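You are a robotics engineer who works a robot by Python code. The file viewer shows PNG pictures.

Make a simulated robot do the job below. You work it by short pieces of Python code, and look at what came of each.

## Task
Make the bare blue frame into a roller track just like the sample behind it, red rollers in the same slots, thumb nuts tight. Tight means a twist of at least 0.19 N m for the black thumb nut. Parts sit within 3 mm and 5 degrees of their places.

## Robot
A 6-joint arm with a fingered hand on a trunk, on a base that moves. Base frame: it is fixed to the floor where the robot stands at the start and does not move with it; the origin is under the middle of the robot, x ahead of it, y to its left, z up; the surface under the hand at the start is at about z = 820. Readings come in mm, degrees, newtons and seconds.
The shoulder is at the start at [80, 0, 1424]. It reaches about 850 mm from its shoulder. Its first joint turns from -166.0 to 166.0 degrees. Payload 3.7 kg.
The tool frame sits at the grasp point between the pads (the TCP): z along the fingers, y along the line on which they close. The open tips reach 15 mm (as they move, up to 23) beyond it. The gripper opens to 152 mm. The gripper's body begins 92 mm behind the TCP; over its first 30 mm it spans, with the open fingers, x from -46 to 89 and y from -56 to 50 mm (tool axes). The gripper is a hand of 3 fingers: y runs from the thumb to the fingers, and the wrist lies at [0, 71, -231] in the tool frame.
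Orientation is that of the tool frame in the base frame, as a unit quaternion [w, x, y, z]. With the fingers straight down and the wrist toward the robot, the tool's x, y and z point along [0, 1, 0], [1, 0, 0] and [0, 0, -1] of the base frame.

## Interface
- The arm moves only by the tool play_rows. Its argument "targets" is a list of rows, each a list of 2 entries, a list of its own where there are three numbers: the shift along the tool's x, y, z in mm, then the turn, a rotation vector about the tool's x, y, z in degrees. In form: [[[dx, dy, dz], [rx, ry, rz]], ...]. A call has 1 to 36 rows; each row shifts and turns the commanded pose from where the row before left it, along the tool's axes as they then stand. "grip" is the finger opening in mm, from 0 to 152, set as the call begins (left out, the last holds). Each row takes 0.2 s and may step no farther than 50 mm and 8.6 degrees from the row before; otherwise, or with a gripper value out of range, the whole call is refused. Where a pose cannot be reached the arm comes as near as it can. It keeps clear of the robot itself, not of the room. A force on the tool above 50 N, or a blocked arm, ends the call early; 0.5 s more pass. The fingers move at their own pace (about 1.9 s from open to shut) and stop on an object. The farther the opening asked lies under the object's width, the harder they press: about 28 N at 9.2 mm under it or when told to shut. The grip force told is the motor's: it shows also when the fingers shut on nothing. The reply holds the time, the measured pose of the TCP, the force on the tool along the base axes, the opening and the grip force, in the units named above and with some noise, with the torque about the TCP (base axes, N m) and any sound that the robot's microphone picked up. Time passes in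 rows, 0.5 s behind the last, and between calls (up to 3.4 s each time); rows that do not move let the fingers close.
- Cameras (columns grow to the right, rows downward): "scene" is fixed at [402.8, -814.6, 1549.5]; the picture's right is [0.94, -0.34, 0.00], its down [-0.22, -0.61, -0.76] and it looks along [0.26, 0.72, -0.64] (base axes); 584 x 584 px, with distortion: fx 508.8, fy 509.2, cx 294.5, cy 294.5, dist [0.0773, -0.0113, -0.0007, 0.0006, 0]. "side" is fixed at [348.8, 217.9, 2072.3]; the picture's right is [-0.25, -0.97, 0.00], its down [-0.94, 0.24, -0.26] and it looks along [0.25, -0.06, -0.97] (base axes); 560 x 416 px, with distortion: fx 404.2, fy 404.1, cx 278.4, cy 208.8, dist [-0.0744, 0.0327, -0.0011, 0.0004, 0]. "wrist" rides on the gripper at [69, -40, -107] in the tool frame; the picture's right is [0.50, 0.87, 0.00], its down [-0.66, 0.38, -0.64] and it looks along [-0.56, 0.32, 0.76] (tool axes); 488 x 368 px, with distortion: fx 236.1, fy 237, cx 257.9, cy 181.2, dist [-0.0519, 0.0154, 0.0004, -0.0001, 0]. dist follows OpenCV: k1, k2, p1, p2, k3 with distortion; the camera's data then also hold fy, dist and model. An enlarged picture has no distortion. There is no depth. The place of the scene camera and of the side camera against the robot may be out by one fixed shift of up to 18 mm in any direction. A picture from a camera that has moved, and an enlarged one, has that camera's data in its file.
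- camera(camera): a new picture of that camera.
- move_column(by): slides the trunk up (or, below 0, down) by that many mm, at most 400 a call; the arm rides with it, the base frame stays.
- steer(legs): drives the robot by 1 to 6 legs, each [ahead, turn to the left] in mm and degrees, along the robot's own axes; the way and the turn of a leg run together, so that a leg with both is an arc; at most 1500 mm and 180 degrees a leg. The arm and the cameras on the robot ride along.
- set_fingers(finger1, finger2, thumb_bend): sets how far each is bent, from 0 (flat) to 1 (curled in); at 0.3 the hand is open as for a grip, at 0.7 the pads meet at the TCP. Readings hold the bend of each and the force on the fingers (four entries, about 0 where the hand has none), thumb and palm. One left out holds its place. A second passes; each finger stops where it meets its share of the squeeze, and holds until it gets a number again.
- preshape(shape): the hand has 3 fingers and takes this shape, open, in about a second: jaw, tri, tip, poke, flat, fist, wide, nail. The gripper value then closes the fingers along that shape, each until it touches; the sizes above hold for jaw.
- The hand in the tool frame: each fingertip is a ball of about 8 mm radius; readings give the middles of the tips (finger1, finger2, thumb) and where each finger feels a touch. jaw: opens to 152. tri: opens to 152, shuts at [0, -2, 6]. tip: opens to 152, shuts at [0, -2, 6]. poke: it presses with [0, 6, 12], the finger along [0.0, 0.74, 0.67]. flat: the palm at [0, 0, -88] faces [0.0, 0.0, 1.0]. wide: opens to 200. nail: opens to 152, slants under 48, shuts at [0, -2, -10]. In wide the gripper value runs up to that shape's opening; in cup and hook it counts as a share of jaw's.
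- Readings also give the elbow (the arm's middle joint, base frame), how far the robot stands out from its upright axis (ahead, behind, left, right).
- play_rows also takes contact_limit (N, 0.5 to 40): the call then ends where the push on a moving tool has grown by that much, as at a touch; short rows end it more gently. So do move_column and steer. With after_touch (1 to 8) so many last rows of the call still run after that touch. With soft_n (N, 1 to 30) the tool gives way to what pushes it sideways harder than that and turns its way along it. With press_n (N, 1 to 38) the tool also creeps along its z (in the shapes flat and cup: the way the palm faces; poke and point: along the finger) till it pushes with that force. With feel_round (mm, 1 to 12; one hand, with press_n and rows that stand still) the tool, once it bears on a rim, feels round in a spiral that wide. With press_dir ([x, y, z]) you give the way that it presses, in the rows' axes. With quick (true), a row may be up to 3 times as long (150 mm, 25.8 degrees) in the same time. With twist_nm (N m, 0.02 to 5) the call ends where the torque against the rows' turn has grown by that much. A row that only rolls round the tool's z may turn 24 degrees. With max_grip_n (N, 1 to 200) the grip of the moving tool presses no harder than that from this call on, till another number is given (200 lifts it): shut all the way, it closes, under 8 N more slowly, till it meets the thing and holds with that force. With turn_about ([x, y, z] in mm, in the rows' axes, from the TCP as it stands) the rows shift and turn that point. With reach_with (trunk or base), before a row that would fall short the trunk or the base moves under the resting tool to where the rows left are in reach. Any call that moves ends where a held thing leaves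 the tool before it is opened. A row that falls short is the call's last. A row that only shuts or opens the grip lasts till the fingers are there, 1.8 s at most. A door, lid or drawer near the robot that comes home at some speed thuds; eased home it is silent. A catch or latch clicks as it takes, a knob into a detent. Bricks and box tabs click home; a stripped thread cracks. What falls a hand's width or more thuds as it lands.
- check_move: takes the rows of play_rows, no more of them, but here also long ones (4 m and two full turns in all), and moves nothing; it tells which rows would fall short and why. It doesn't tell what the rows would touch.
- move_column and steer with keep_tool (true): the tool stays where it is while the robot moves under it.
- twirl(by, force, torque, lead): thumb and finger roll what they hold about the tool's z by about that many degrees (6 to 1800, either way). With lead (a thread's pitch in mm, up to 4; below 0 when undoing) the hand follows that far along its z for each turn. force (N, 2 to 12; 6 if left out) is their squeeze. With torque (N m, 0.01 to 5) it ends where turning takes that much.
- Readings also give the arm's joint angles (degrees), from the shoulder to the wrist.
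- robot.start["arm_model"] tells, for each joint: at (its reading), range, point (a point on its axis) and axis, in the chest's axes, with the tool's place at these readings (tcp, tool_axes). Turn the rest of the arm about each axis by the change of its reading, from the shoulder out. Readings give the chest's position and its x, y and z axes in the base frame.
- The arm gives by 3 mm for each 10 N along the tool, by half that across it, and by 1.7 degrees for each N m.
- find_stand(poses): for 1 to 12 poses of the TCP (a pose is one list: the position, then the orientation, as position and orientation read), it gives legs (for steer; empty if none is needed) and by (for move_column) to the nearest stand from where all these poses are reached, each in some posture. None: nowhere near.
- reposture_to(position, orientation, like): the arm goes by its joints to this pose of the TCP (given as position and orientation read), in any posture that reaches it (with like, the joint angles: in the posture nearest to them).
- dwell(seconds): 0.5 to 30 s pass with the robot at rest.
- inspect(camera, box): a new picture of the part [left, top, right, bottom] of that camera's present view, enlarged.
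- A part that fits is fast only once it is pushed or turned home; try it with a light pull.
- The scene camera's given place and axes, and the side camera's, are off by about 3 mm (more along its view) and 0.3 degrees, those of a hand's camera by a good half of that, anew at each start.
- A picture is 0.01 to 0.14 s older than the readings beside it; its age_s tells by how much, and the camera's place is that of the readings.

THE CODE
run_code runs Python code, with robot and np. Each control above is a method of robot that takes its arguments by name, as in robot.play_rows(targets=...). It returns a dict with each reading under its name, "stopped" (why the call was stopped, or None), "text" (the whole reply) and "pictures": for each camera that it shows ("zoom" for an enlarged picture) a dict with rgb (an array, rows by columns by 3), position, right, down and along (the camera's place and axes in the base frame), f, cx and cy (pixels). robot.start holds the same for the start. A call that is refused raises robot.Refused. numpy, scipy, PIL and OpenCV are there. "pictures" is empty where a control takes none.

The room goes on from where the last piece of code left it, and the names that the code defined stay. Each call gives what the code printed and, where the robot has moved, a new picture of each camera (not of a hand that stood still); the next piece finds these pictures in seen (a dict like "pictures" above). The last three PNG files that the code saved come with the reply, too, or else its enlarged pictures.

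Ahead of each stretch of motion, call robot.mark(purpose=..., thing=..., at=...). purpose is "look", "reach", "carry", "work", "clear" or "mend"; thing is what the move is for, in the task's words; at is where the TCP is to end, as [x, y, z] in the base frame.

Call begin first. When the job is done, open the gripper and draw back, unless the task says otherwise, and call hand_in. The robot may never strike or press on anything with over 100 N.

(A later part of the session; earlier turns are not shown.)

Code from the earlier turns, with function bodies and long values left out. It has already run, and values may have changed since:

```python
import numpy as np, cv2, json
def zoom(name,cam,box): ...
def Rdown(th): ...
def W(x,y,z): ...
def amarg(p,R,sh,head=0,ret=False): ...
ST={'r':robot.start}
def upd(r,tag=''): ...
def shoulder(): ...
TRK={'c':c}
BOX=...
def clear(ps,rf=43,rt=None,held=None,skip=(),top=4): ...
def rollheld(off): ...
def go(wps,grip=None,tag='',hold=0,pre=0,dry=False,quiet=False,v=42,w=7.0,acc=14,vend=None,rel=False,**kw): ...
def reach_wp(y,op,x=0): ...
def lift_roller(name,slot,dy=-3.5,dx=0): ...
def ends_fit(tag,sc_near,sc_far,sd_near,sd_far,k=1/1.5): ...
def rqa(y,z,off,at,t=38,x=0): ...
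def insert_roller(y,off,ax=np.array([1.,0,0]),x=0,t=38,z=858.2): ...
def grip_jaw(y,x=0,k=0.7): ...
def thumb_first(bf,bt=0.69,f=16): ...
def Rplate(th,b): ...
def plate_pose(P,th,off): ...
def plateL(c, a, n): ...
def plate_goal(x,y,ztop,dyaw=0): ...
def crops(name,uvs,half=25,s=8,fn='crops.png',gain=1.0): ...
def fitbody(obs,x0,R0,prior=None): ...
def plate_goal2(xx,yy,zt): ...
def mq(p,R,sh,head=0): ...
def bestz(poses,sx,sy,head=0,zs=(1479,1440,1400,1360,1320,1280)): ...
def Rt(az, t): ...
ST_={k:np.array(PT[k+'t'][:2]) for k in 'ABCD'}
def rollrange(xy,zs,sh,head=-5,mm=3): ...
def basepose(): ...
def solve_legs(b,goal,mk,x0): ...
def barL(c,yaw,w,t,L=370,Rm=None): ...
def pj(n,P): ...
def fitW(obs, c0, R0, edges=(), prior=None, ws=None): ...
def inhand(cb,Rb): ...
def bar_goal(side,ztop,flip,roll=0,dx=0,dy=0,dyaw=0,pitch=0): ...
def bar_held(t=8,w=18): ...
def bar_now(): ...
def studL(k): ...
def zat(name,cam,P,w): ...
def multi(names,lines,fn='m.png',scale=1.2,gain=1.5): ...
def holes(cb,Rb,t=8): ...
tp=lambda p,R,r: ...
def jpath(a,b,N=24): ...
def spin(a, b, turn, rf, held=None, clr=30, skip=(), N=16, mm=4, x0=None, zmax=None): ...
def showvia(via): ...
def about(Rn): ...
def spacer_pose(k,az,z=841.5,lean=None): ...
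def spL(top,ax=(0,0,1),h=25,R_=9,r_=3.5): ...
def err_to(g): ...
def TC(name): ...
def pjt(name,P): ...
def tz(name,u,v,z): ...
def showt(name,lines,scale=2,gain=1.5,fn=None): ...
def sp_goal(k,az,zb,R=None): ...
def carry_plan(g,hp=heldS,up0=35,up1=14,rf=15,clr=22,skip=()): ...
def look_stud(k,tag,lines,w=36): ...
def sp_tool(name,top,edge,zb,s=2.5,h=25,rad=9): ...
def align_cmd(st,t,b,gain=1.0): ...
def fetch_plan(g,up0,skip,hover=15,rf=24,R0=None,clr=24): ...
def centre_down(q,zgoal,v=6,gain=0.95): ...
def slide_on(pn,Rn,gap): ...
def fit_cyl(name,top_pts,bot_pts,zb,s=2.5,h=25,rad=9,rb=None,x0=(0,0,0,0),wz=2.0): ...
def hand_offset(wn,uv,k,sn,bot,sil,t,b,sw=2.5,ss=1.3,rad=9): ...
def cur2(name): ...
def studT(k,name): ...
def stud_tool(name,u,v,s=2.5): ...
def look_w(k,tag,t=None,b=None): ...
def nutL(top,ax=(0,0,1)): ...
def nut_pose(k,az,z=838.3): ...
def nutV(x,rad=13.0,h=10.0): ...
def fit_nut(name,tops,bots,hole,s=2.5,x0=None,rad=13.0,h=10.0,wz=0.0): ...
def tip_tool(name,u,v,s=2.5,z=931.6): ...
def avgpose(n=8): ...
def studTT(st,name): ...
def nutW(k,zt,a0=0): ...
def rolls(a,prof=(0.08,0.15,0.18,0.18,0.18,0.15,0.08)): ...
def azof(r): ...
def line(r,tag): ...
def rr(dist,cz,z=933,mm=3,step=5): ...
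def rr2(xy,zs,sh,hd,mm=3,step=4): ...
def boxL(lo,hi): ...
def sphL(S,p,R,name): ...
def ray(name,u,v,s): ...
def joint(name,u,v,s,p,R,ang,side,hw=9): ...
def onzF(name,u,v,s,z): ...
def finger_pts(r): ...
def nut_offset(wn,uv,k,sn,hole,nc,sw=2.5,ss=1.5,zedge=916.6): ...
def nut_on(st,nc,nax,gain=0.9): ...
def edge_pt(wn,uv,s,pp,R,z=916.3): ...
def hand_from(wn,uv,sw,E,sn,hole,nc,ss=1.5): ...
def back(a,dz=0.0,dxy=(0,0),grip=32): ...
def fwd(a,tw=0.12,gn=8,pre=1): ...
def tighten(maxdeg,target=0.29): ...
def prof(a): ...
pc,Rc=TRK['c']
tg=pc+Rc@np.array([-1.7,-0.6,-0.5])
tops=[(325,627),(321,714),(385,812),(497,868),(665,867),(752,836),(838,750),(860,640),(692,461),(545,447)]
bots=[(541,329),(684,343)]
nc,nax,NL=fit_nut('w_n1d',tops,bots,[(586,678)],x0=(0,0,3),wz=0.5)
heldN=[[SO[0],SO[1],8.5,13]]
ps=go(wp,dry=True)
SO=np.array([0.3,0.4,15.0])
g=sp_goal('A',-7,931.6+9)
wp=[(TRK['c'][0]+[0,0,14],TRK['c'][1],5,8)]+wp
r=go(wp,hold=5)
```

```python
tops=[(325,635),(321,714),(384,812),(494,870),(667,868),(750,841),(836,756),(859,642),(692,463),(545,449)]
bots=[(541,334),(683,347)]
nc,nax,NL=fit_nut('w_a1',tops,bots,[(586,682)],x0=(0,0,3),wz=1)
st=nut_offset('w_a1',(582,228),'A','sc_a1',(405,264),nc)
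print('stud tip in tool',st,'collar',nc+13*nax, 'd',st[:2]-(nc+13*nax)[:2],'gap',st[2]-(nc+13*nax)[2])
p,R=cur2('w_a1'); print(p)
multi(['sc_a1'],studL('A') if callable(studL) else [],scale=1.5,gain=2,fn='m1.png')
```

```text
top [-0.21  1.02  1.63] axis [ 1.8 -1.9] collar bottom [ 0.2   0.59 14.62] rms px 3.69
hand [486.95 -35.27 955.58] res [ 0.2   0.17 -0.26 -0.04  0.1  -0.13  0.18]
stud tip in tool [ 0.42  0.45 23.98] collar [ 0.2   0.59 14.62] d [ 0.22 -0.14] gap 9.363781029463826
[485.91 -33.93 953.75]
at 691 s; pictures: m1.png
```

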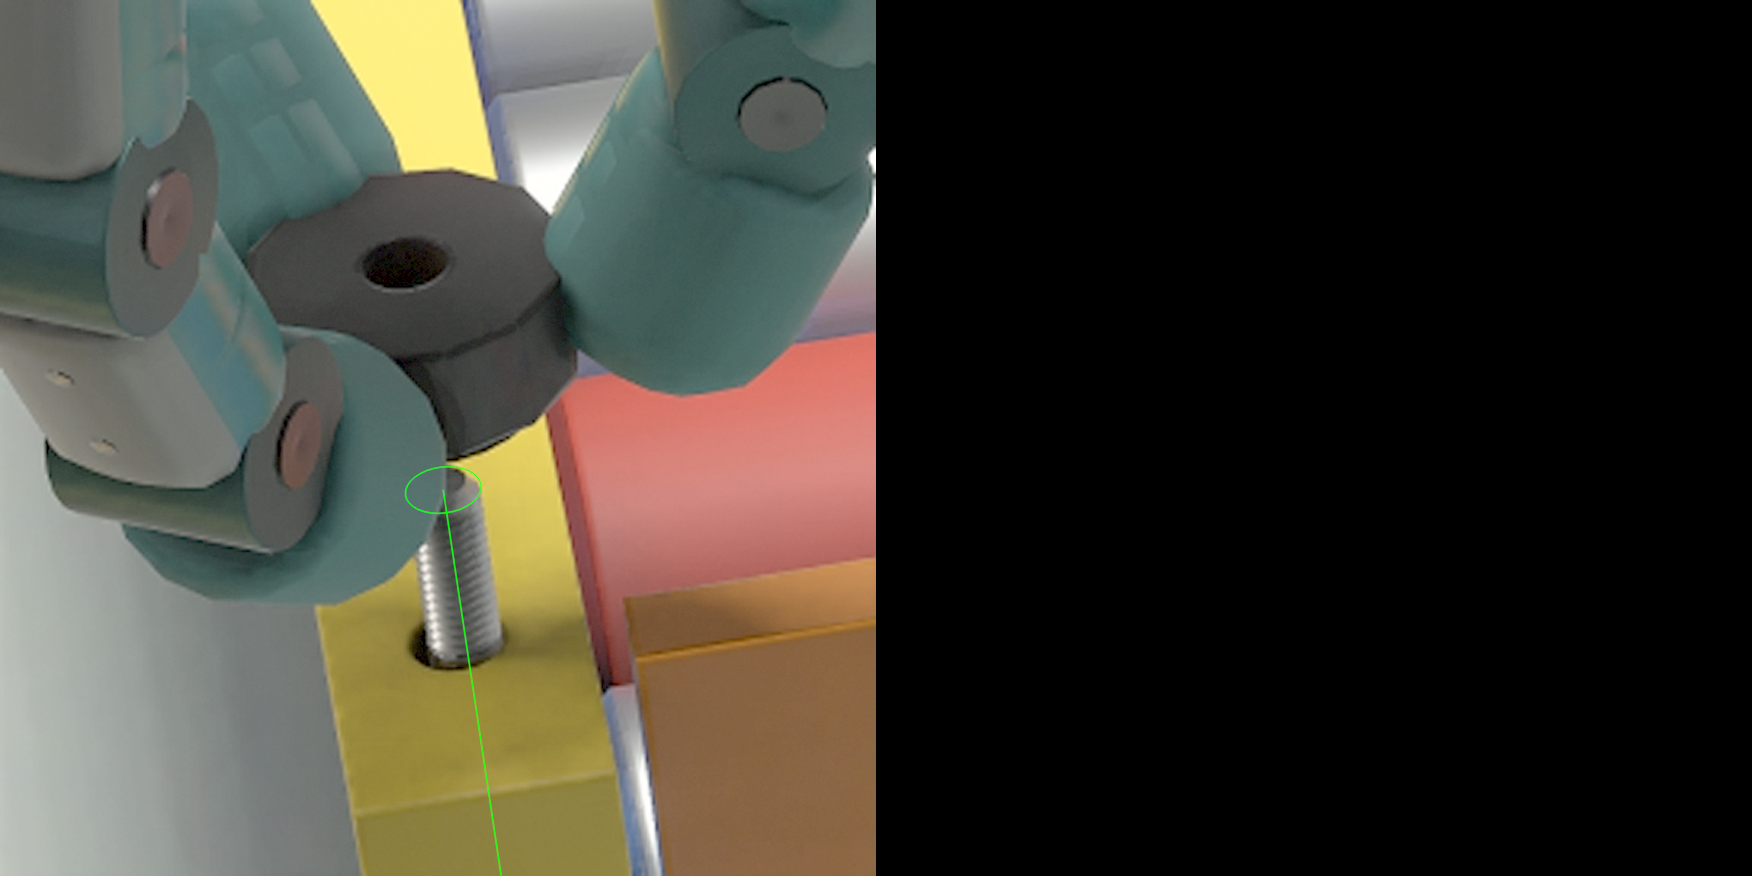

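```python
pc,Rc=TRK['c']; d=st-(nc+13*nax)
tg=pc+Rc@np.array([0.85*d[0],0.85*d[1],d[2]-3.5])
robot.mark(purpose='carry',thing='black thumb nut',at=[486.7,-35.4,935.5])
r=go([(tg,Rc)],hold=3,v=4)
zoom('w_a2','wrist',[222,112,298,188]); showt('w_a2',[],scale=2.5,gain=2)
zat('sc_a2','scene',np.r_[ST_['A'],938],24)
multi(['sc_a2'],[],scale=1.5,gain=2,fn='m1.png')
```

```text
t 692.9 stop None | p [487.9 -36.3 949.5] F() [ -99.42 -165.85  949.5 ] thumb az -7.06 z [-0.0012, 0.0043, -1.0] | force [-0.8, -0.6, 0.1] M [-0.02, 0.01, -0.01] | w 22.9 gf 6.6 [4.7, 6.3, 0.0, 0.0, 5.4, 0.0] tips [[16.4, 8.5, 4.5], [-16.0, 10.2, 4.6], [-0.4, -17.8, 5.1]] q [-14.5, 14.7, 0.0, 88.1, -9.8, -64.0, -164.9] chest [-41.2, -61.1, 1478.4]
   n 5 stop None err [ 0.94 -0.74 -0.24] rot err [ 0.25  0.07 -0.06] | vs cmd [ 0.94 -0.74 -0.24]
at 693 s; pictures: scene, wrist, side, ot_w_a2.png, m1.png
```

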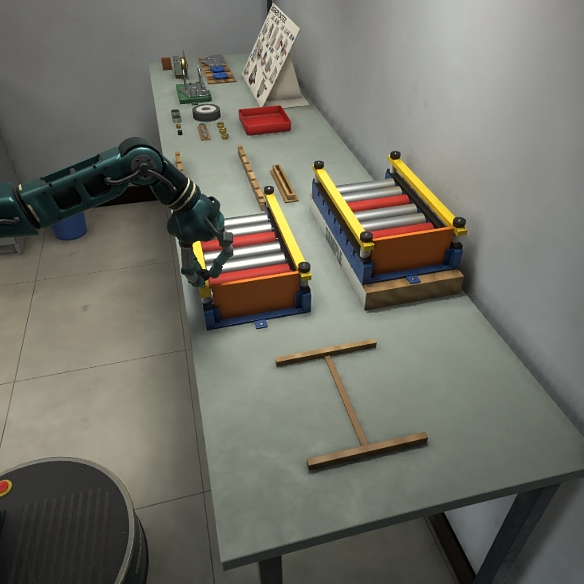

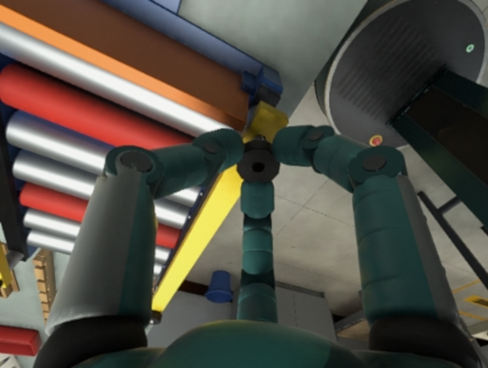

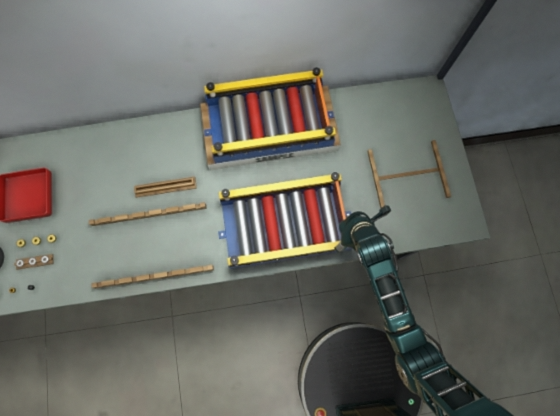

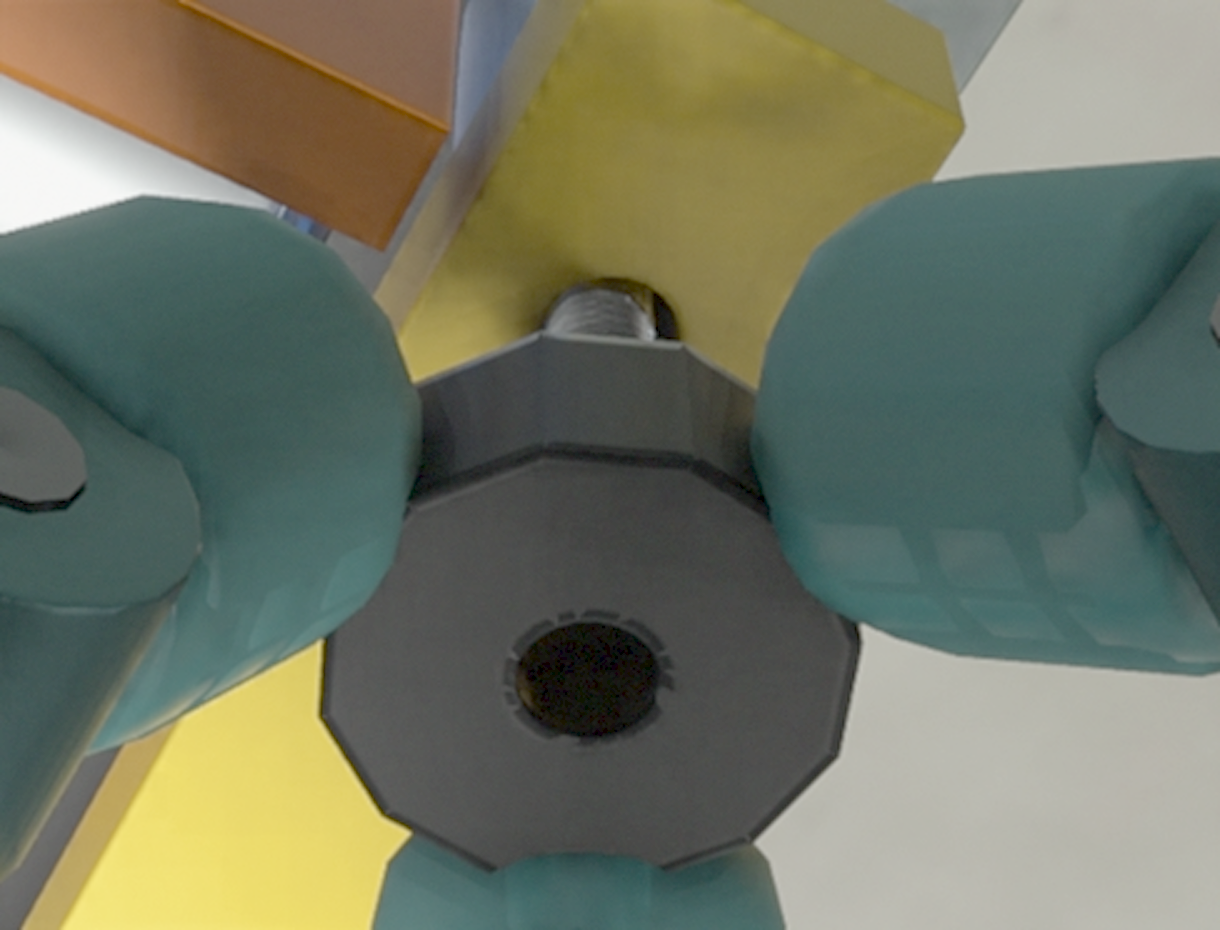

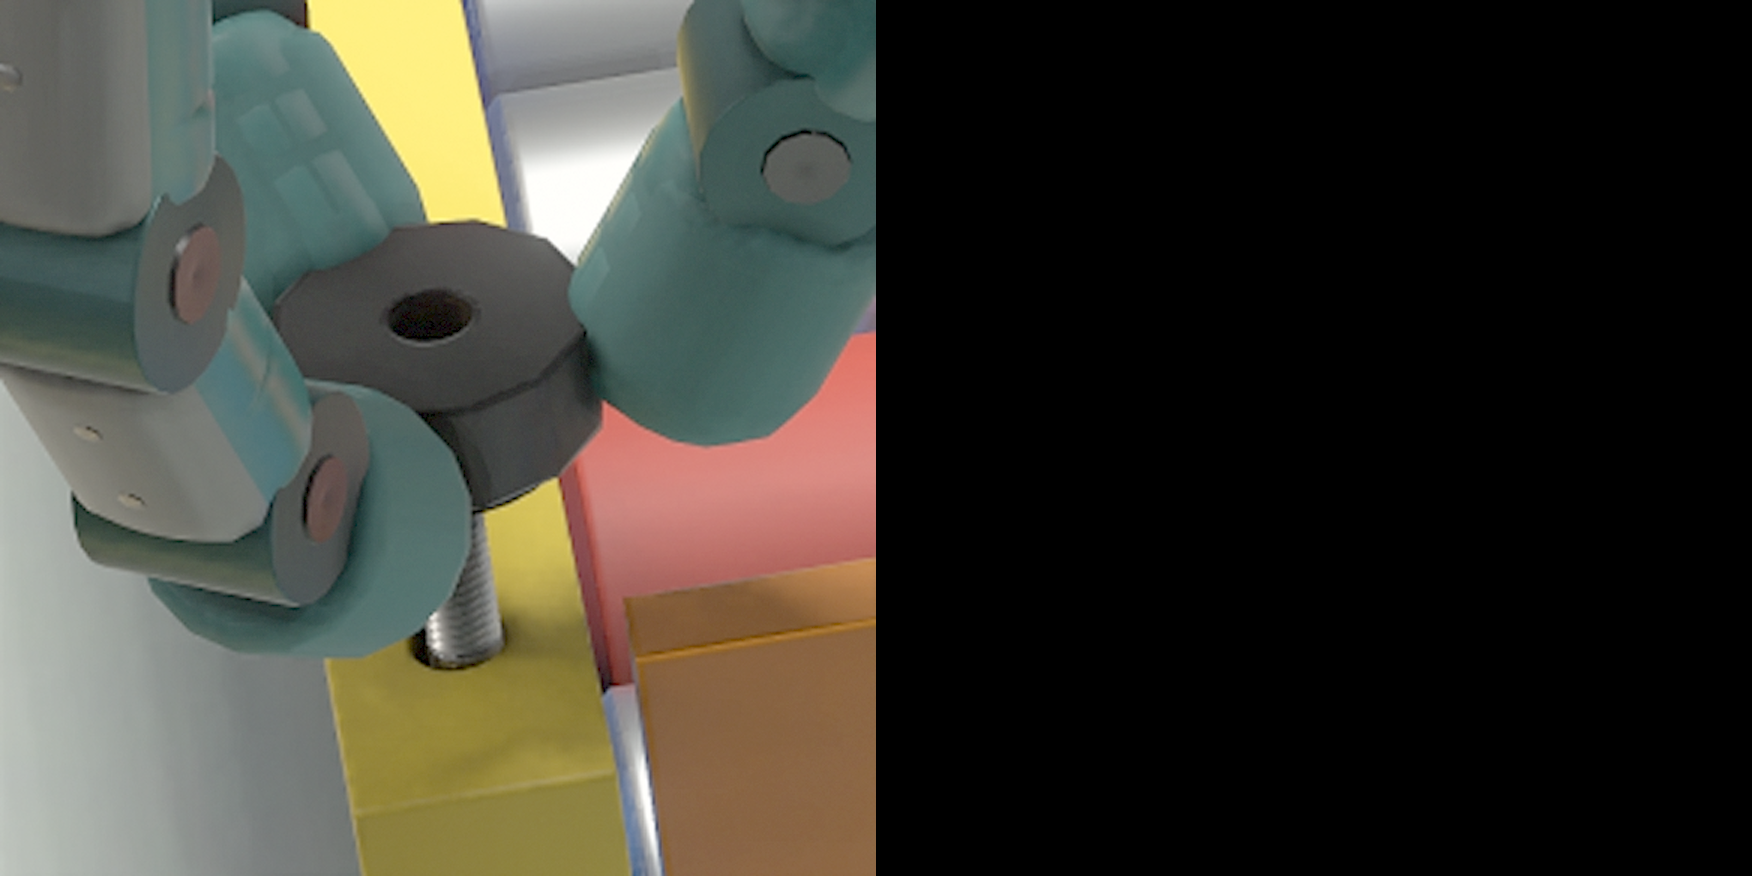

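```python
st=nut_offset('w_a2',(600,288),'A','sc_a2',(431,316),nc)
d=st-(nc+13*nax); print('stud tip in tool',st,'d',d)
```

```text
hand [488.28 -35.79 950.47] res [ 0.21  0.2  -0.28 -0.06  0.04 -0.15  0.19]
stud tip in tool [ 0.07  1.84 18.87] d [-0.13  1.24  4.25]
at 693 s; pictures: none, as the robot has not moved
```

```python
pc,Rc=TRK['c']
a=pc+Rc@np.array([0.85*d[0],0.85*d[1],1.0]); b=a+Rc@np.array([0,0,d[2]-1+12])
r=go([(a,Rc,0.5,1.0),(b,Rc)],v=2.0,contact_limit=3)
print(r['text'])
zoom('w_a3','wrist',[222,112,298,188]); showt('w_a3',[],scale=2,gain=2)
zat('sc_a3','scene',np.r_[ST_['A'],938],24)
multi(['sc_a3'],nutW('A',933.2),scale=1.5,gain=2,fn='m1.png')
```

```text
t 695.2 stop None | p [487.3 -34.8 934.5] F() [-100.16 -164.41  934.5 ] thumb az -7.06 z [-0.0012, 0.0043, -1.0] | force [-1.0, 1.0, 2.6] M [0.0, 0.01, 0.0] | w 22.9 gf 7.2 [4.6, 6.7, 0.0, 0.0, 5.2, 0.0] tips [[16.4, 8.5, 4.5], [-16.5, 9.1, 5.7], [-0.2, -17.4, 5.1]] q [-14.6, 14.4, 0.0, 84.9, -10.1, -60.7, -164.2] chest [-41.6, -61.0, 1478.5]
   n 9 stop None err [1.37 0.52 1.02] rot err [ 0.25  0.07 -0.06] | vs cmd [1.37 0.52 1.02]
time_s: 695.2
position: [487.3, -34.8, 934.5]
orientation: [0.001, -0.662, 0.749, 0.002]
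ft_force: [-1.0, 1.0, 2.6]
moment: [0.0, 0.01, 0.0]
gripper_width: 22.9
finger_force: 7.2
shape: tip
bend: [0.65, 0.65, 0.64]
finger forces: [4.6, 6.7, 0.0, 0.0, 5.2, 0.0]
fingertips: [[16.4, 8.5, 4.5], [-16.5, 9.1, 5.7], [-0.2, -17.4, 5.1]]
touch: [[9.1, 7.3, 5.6], [-11.1, 5.3, 6.0], [-1.1, -11.6, 5.2]]
joint angles: [-14.6, 14.4, 0.0, 84.9, -10.1, -60.7, -164.2]
elbow: [156.8, -57.9, 1156.1]
joints allow a turn about the tool's z of: [150.0, 0.0]
trunk travel left (down, up): [-839.0, 1.0]
robot x, y, heading: [-38.3, -64.0, -7.9]
stands out: [586.0, 268.0, 304.0, 304.0]
chest position: [-41.6, -61.0, 1478.5]
chest axes: [[0.9907, -0.1361, 0.0003], [0.1361, 0.9907, -0.0001], [-0.0003, 0.0001, 1.0]]
at 695 s; pictures: scene, wrist, side, ot_w_a3.png, m1.png
```

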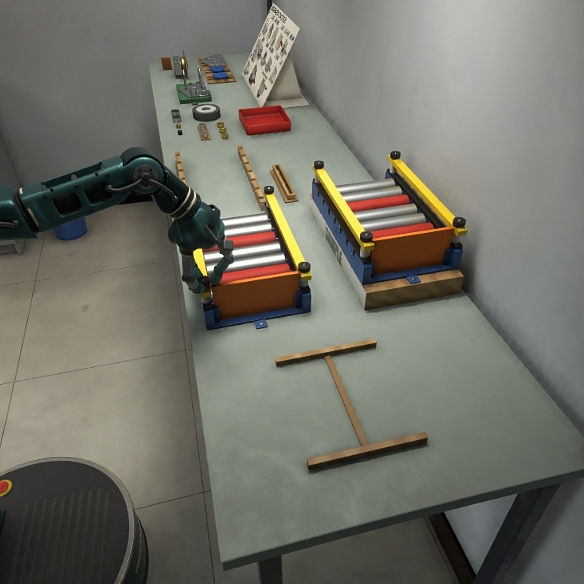

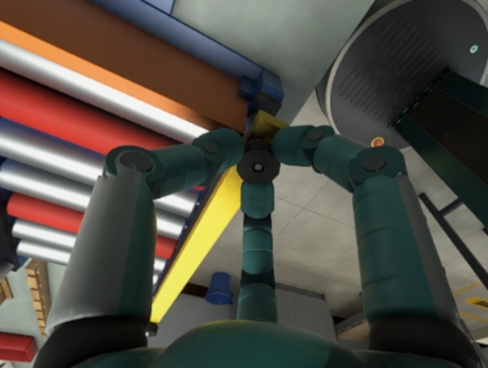

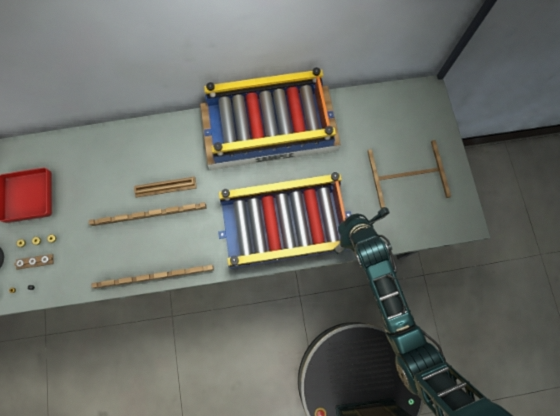

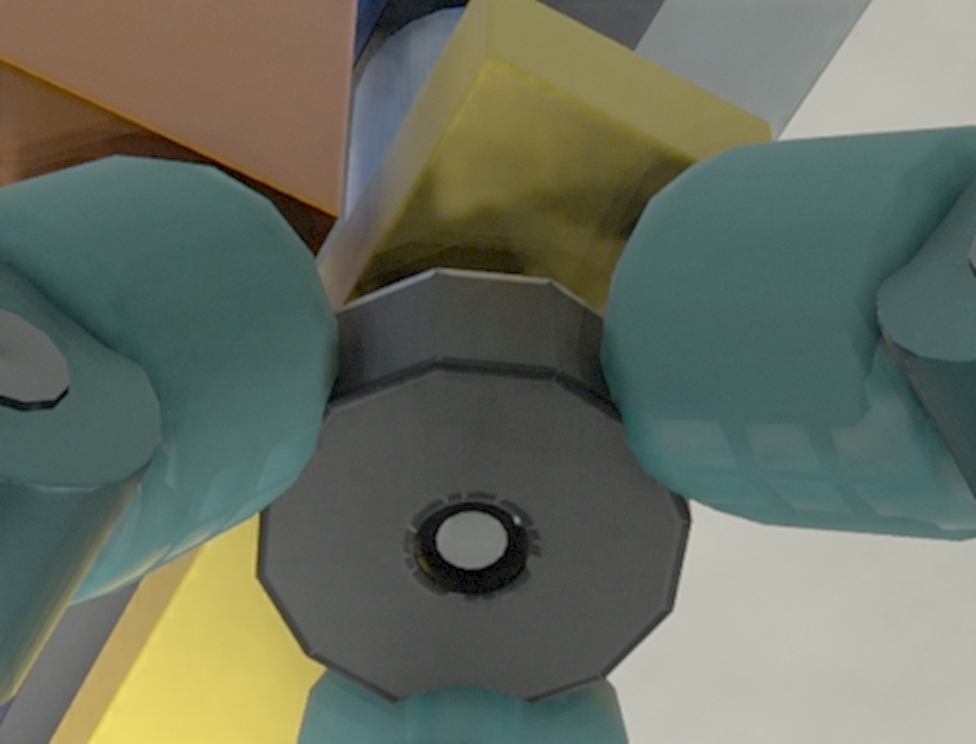

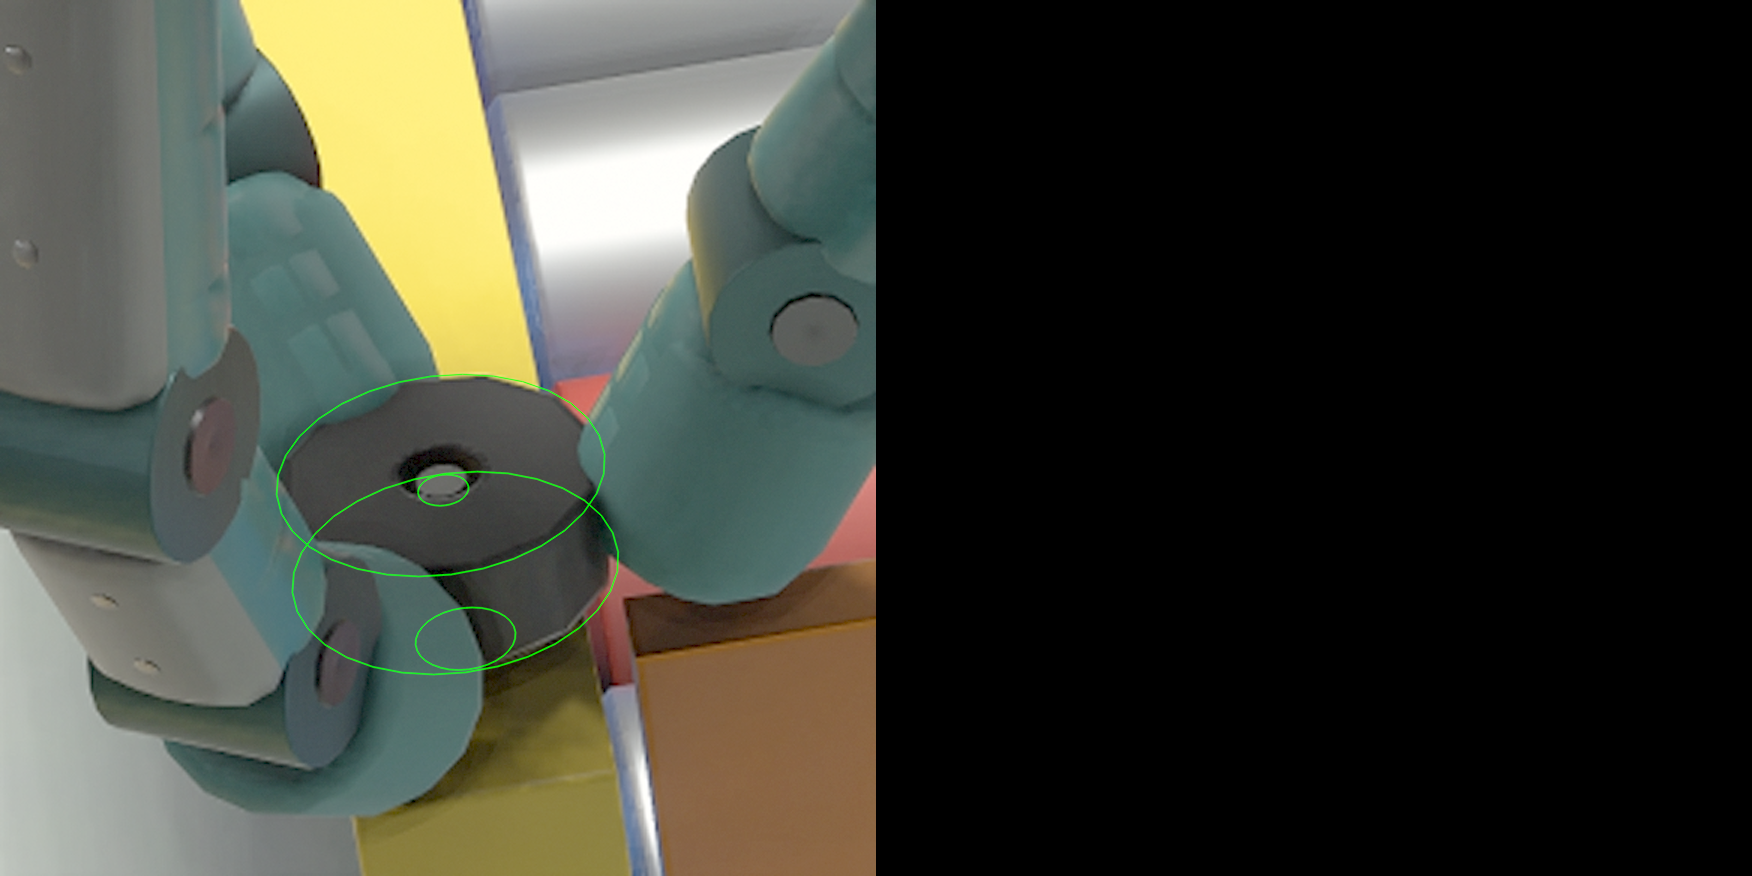

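```python
for a_ in (114,120,126,132,140):
    print(a_, robot.check_move(targets=rolls(a_,prof(a_)))['text'][:200].replace('\n',' | '))
pc,Rc=TRK['c']; sh,hd=shoulder()
for az in range(0,-150,-10): print(az, round(amarg(pc,Rdown(az),sh,hd),1), end='; ')
print()
```

```text
114 every row is in reach | fingertips at the last pose, as now bent (base frame): [[479.0, -20.0, 927.0], [506.0, -37.0, 926.0], [479.0, -51.0, 927.0]]
120 every row is in reach | fingertips at the last pose, as now bent (base frame): [[481.0, -19.0, 927.0], [506.0, -39.0, 926.0], [478.0, -50.0, 927.0]]
126 every row is in reach | fingertips at the last pose, as now bent (base frame): [[482.0, -19.0, 927.0], [506.0, -41.0, 926.0], [476.0, -49.0, 927.0]]
132 every row is in reach | fingertips at the last pose, as now bent (base frame): [[484.0, -18.0, 927.0], [505.0, -42.0, 926.0], [475.0, -47.0, 927.0]]
140 every row is in reach | fingertips at the last pose, as now bent (base frame): [[487.0, -18.0, 927.0], [504.0, -45.0, 926.0], [474.0, -45.0, 927.0]]
0 -1.7; -10 11.6; -20 24.2; -30 35.8; -40 42.1; -50 36.9; -60 31.6; -70 26.2; -80 21.1; -90 16.4; -100 12.2; -110 8.7; -120 6.0; -130 4.2; -140 3.5; 
at 695 s; pictures: scene, wrist, side
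```

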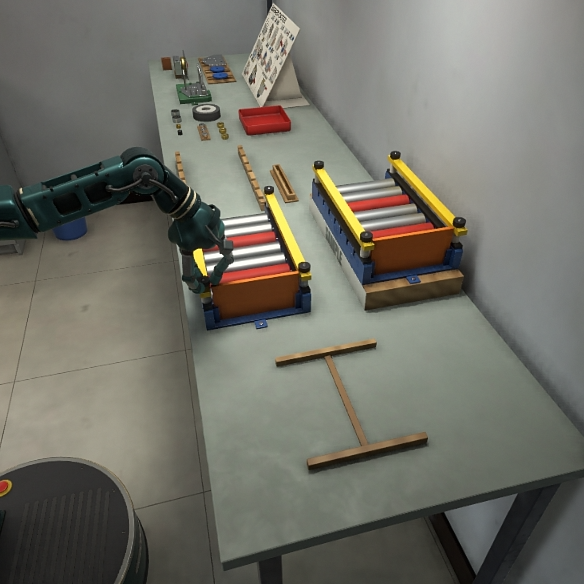

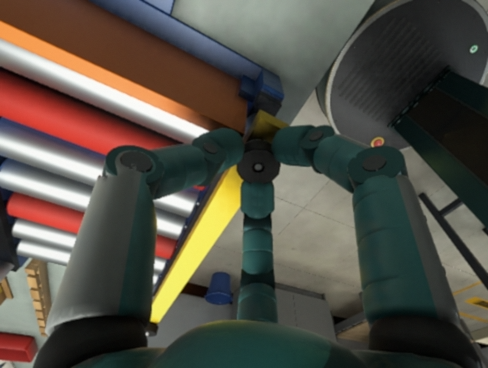

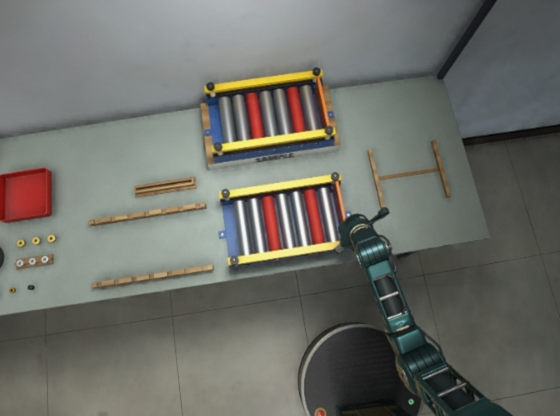

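```python
robot.mark(purpose='work',thing='black thumb nut',at=[486.7,-35.4,932.0])
r=upd(robot.play_rows(targets=rolls(118),press_n=2,twist_nm=0.15)); line(r,'first')
if not r['stopped']:
    back(118,dz=0.6); r=fwd(118)
zoom('w_a4','wrist',[222,112,298,188]); showt('w_a4',[],scale=2,gain=2)
zat('sc_a4','scene',np.r_[ST_['A'],938],24)
multi(['sc_a4'],nutW('A',932.6),scale=1.5,gain=2,fn='m1.png'); print(cur2('w_a4')[0])
```

```text
first t 697.1 p [486.7, -35.3, 933.7] az -125.5 F [-2.6, 1.6, -0.5] M [0.02, 0.02, 0.04] w 23.1 [6.1, 6.7, 0.0, 0.0, 5.4, 0.0] tips [[16.0, 9.2, 5.7], [-16.5, 8.4, 5.6], [-0.2, -17.4, 5.1]] stop None 
back t 700.2 p [486.7, -36.5, 932.5] az -7.4 F [0.4, 0.0, 0.1] M [0.01, 0.01, -0.03] w 30.5 [0.1, 0.0, 0.0, 0.0, 0.1, 0.0] tips [[20.2, 11.6, 6.4], [-20.6, 11.9, 6.8], [0.7, -23.5, 5.8]] stop None 
fwd  t 702.8 p [486.1, -31.8, 932.8] az -121.6 F [-0.6, 2.9, -0.9] M [0.05, 0.03, 0.09] w 18.0 [4.8, 13.0, 0.1, 0.0, 10.0, 0.1] tips [[13.7, 8.3, 5.3], [-15.9, 8.9, 7.0], [-0.2, -19.3, 6.8]] stop stopped in row 6: the torque grew by the amount asked; the commanded pose is now the measured one 
[486.56 -32.72 929.99]
at 703 s; pictures: scene, wrist, side, ot_w_a4.png, m1.png
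```

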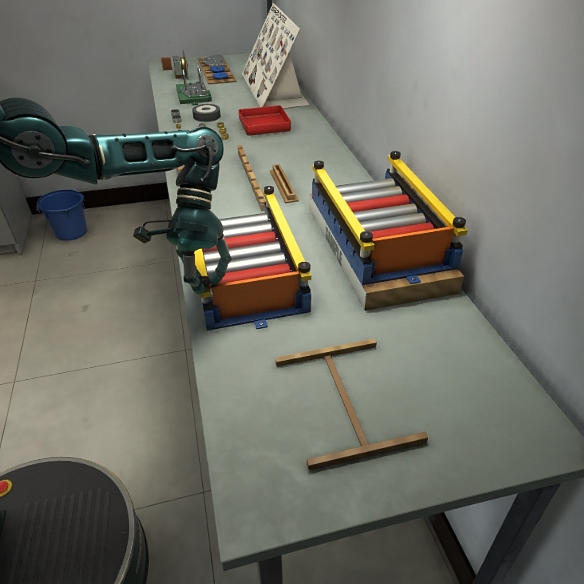

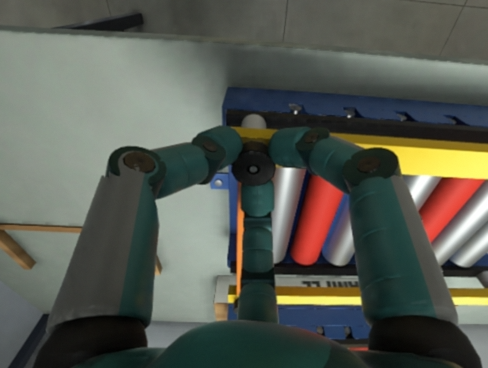

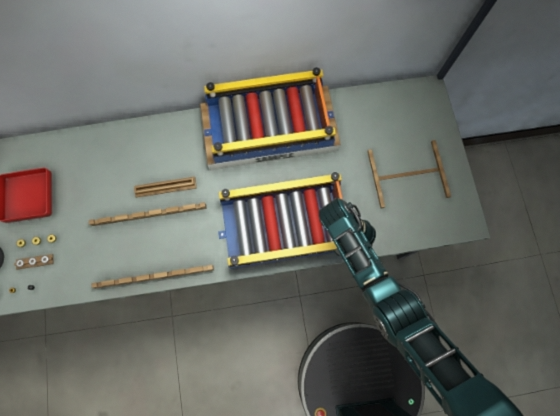

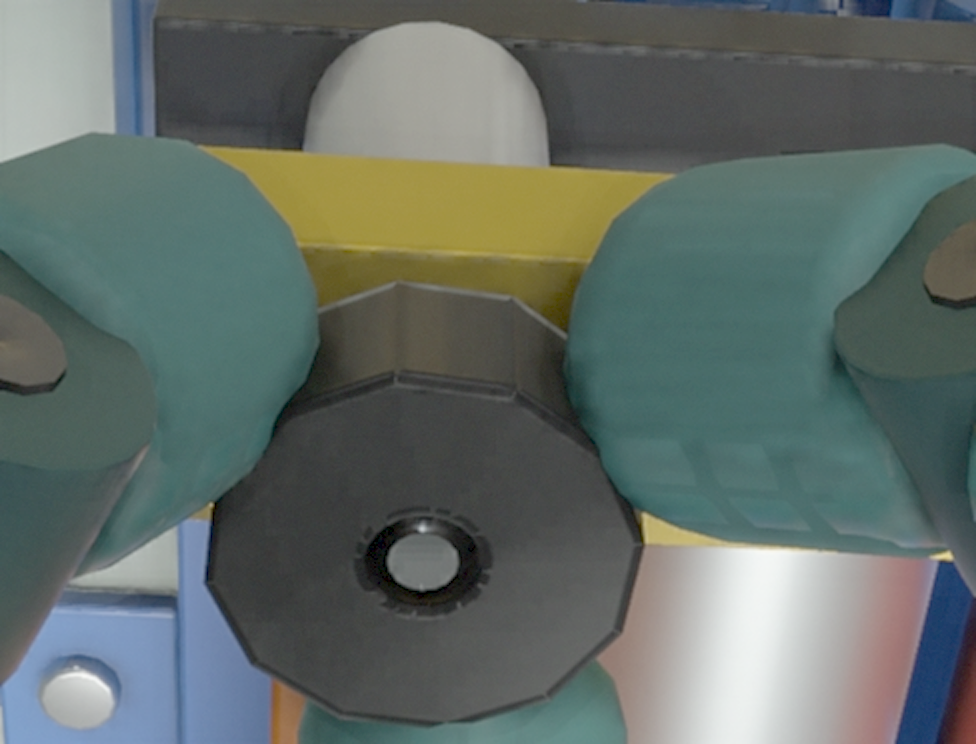

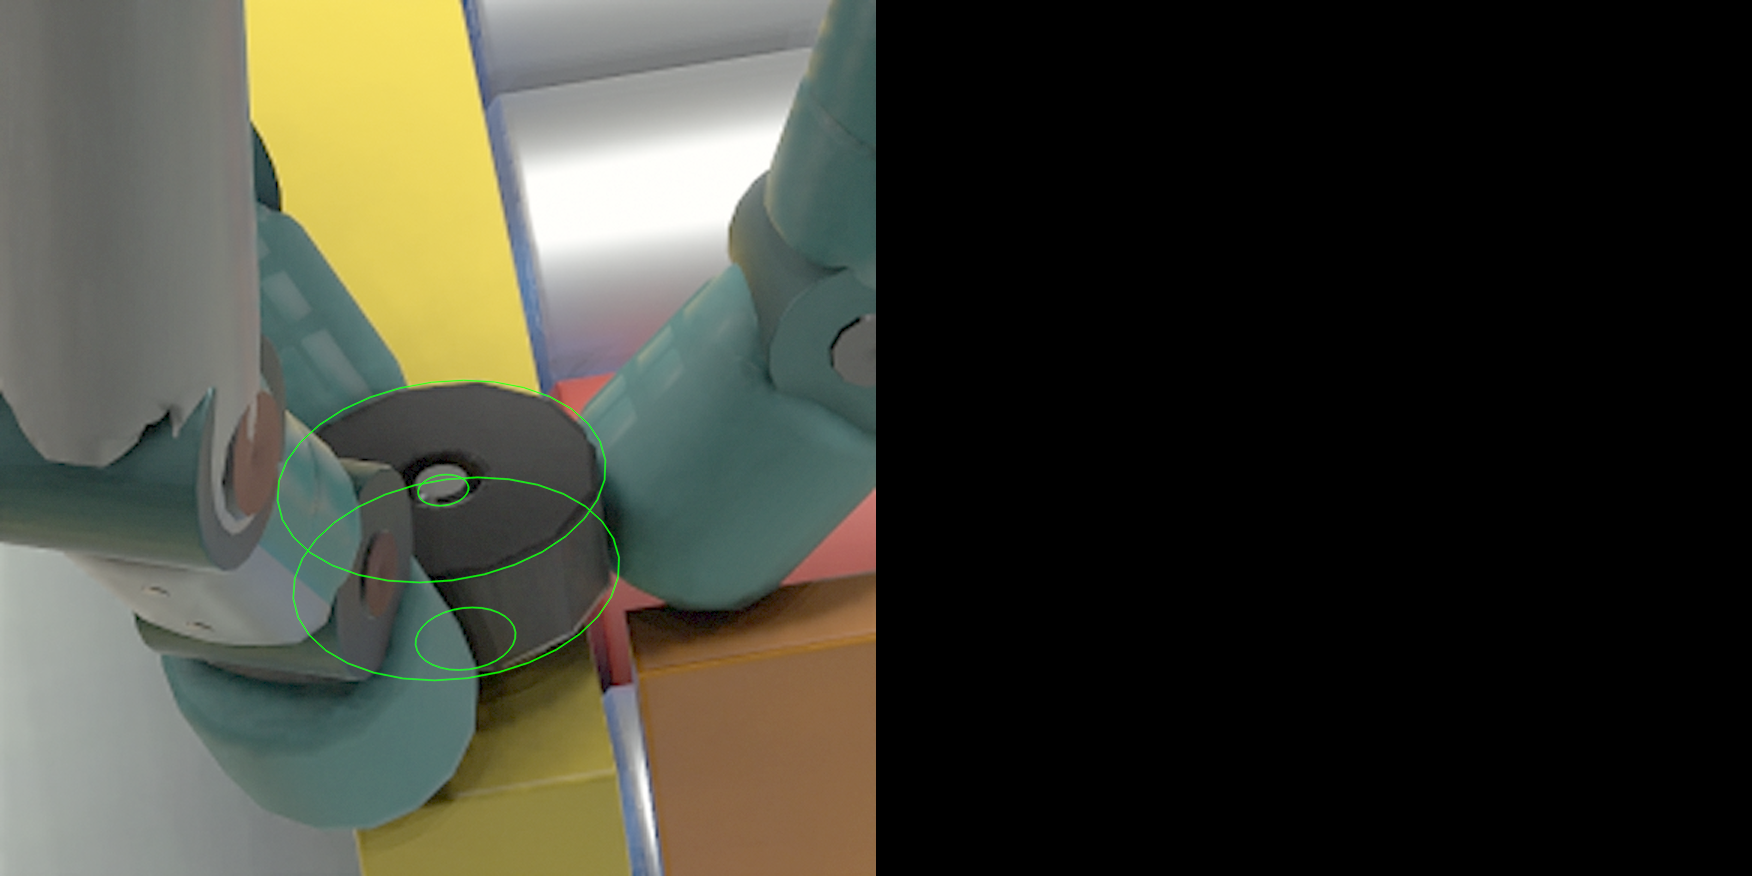

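```python
print(BOX['plate'],BOX['railN'])
lo,hi=BOX['plate']
def boxL(lo,hi):
    c=[(lo[0],lo[1]),(hi[0],lo[1]),(hi[0],hi[1]),(lo[0],hi[1]),(lo[0],lo[1])]
    return [np.array([W(x,y,hi[2]) for x,y in c])]
zat('sc_p1','scene',W(-80,-165,915),30); zat('sc_p2','scene',W(80,-165,915),30)
zat('sd_p2','side',W(80,-165,915),30)
multi(['sc_p1','sc_p2'],boxL(lo,hi)+boxL(*BOX['railN']),scale=1.5,gain=2,fn='m1.png')
tops=[(215,503),(208,582),(252,666),(340,719),(450,723),(549,698),(619,632),(641,543),(515,393),(397,376)]
bots=[(400,283),(511,298)]
n2,ax2,NL=fit_nut('w_a4',tops,bots,[(423,565)],s=2,x0=(0,0,3),wz=1)
zoom('w_a5','wrist',[170,110,330,230]); showt('w_a5',[],scale=2.5,gain=2)
for i in range(3):
    zoom('_w','wrist',[222,112,298,188]); print(cur2('_w')[0])
```

```text
([-89, -173, 820], [90, -163, 918]) ([-111.5, -185, 900], [-90.5, 185, 916.5])
top [-2.14 -1.19  0.54] axis [-0.3 -1.1] collar bottom [-2.2  -1.45 13.53] rms px 1.46
[486.56 -32.72 929.99]
[486.56 -32.72 929.99]
[486.56 -32.72 929.99]
at 703 s; pictures: m1.png, ot_w_a5.png
```

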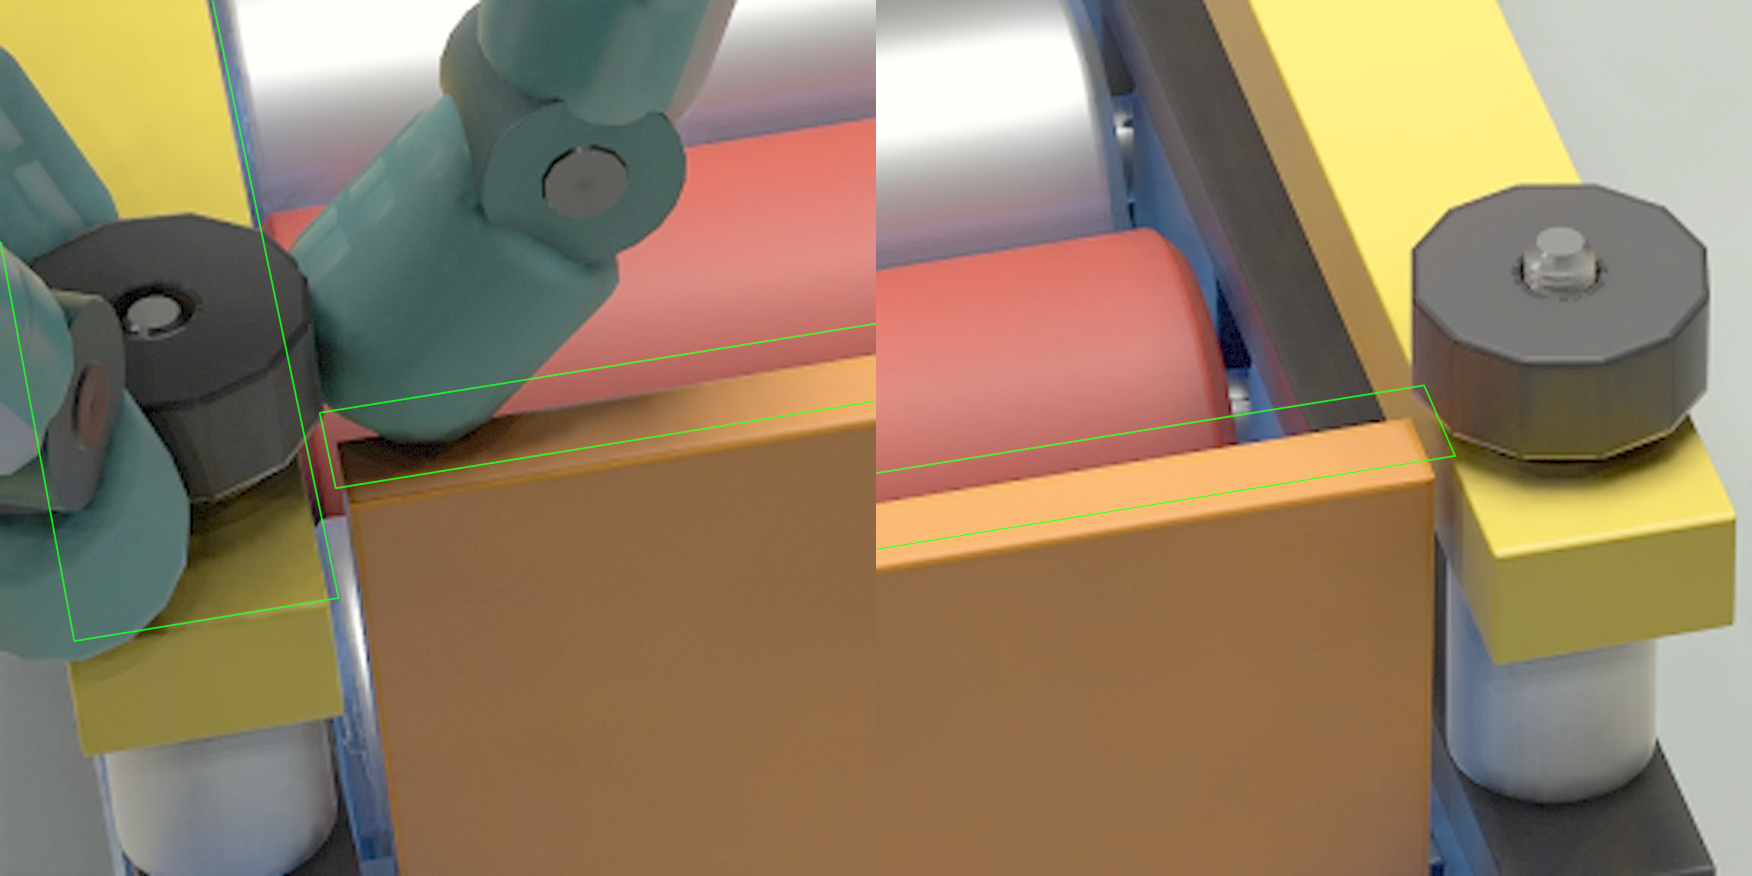

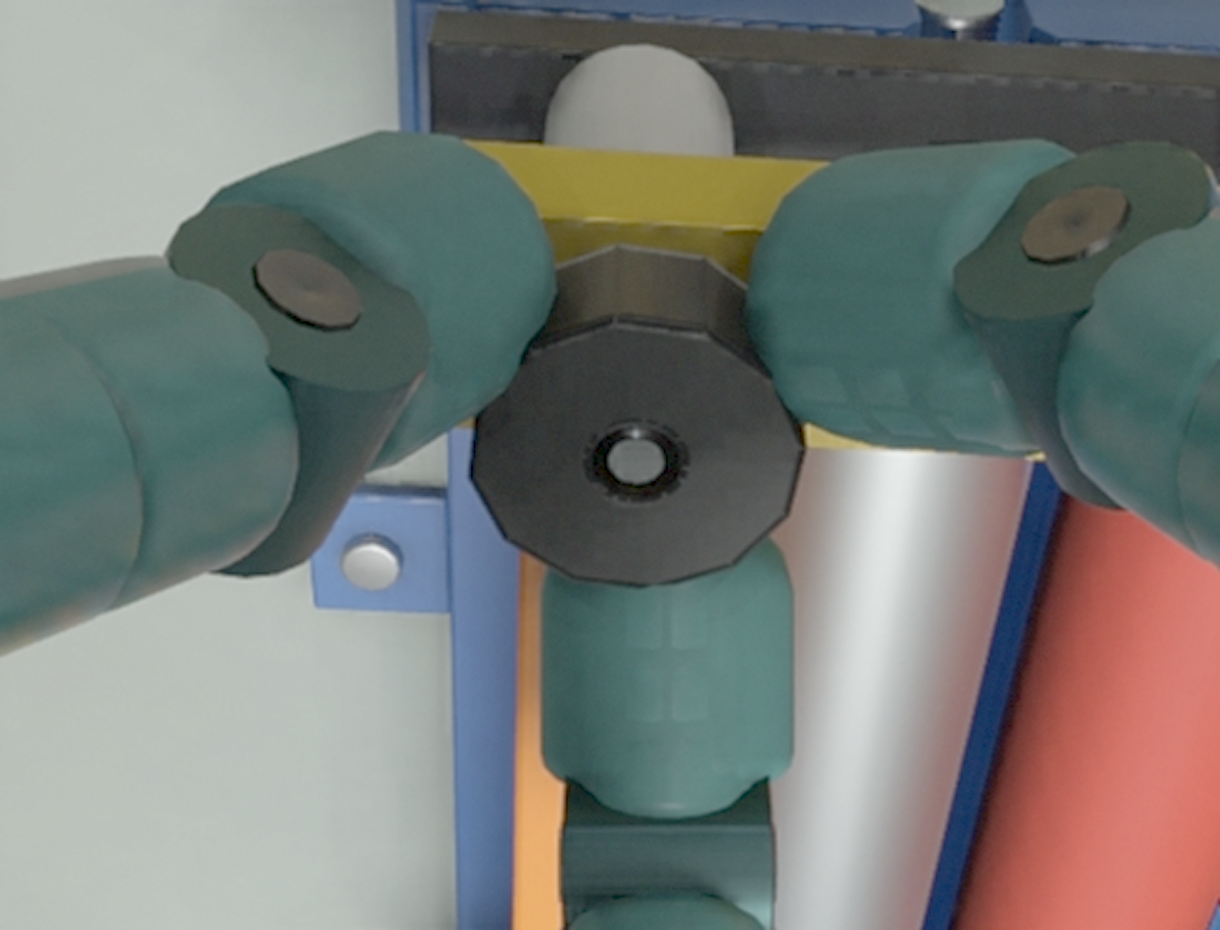

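```python
robot.mark(purpose='work',thing='black thumb nut',at=[487.0,-35.2,934.5])
back(113,dz=-1.8,dxy=(-2.1,-1.9)); print(ST['r']['position'])
r=fwd(108)
zoom('w_a6','wrist',[222,112,298,188]); showt('w_a6',[],scale=2,gain=2); print(cur2('w_a6')[0])
zat('sc_a6','scene',np.r_[ST_['A'],938],24)
multi(['sc_a6'],nutW('A',932.3),scale=1.5,gain=2,fn='m1.png')
```

```text
back t 705.5 p [487.9, -35.8, 933.5] az -8.4 F [0.4, 0.0, 0.3] M [0.04, 0.0, 0.02] w 31.7 [0.1, 0.0, 0.1, 0.0, 0.0, 0.0] tips [[20.6, 11.6, 6.9], [-21.2, 12.0, 6.1], [-0.6, -25.8, 6.3]] stop None 
[487.9, -35.8, 933.5]
fwd  t 707.7 p [485.0, -35.8, 932.9] az -116.8 F [-1.8, 2.1, -0.5] M [0.01, -0.01, 0.07] w 21.0 [7.9, 7.2, 0.0, 0.1, 6.1, 0.0] tips [[14.4, 8.8, 6.1], [-16.9, 8.7, 5.3], [0.7, -18.0, 5.6]] stop None 
[486.07 -35.58 930.83]
at 708 s; pictures: scene, wrist, side, ot_w_a6.png, m1.png
```

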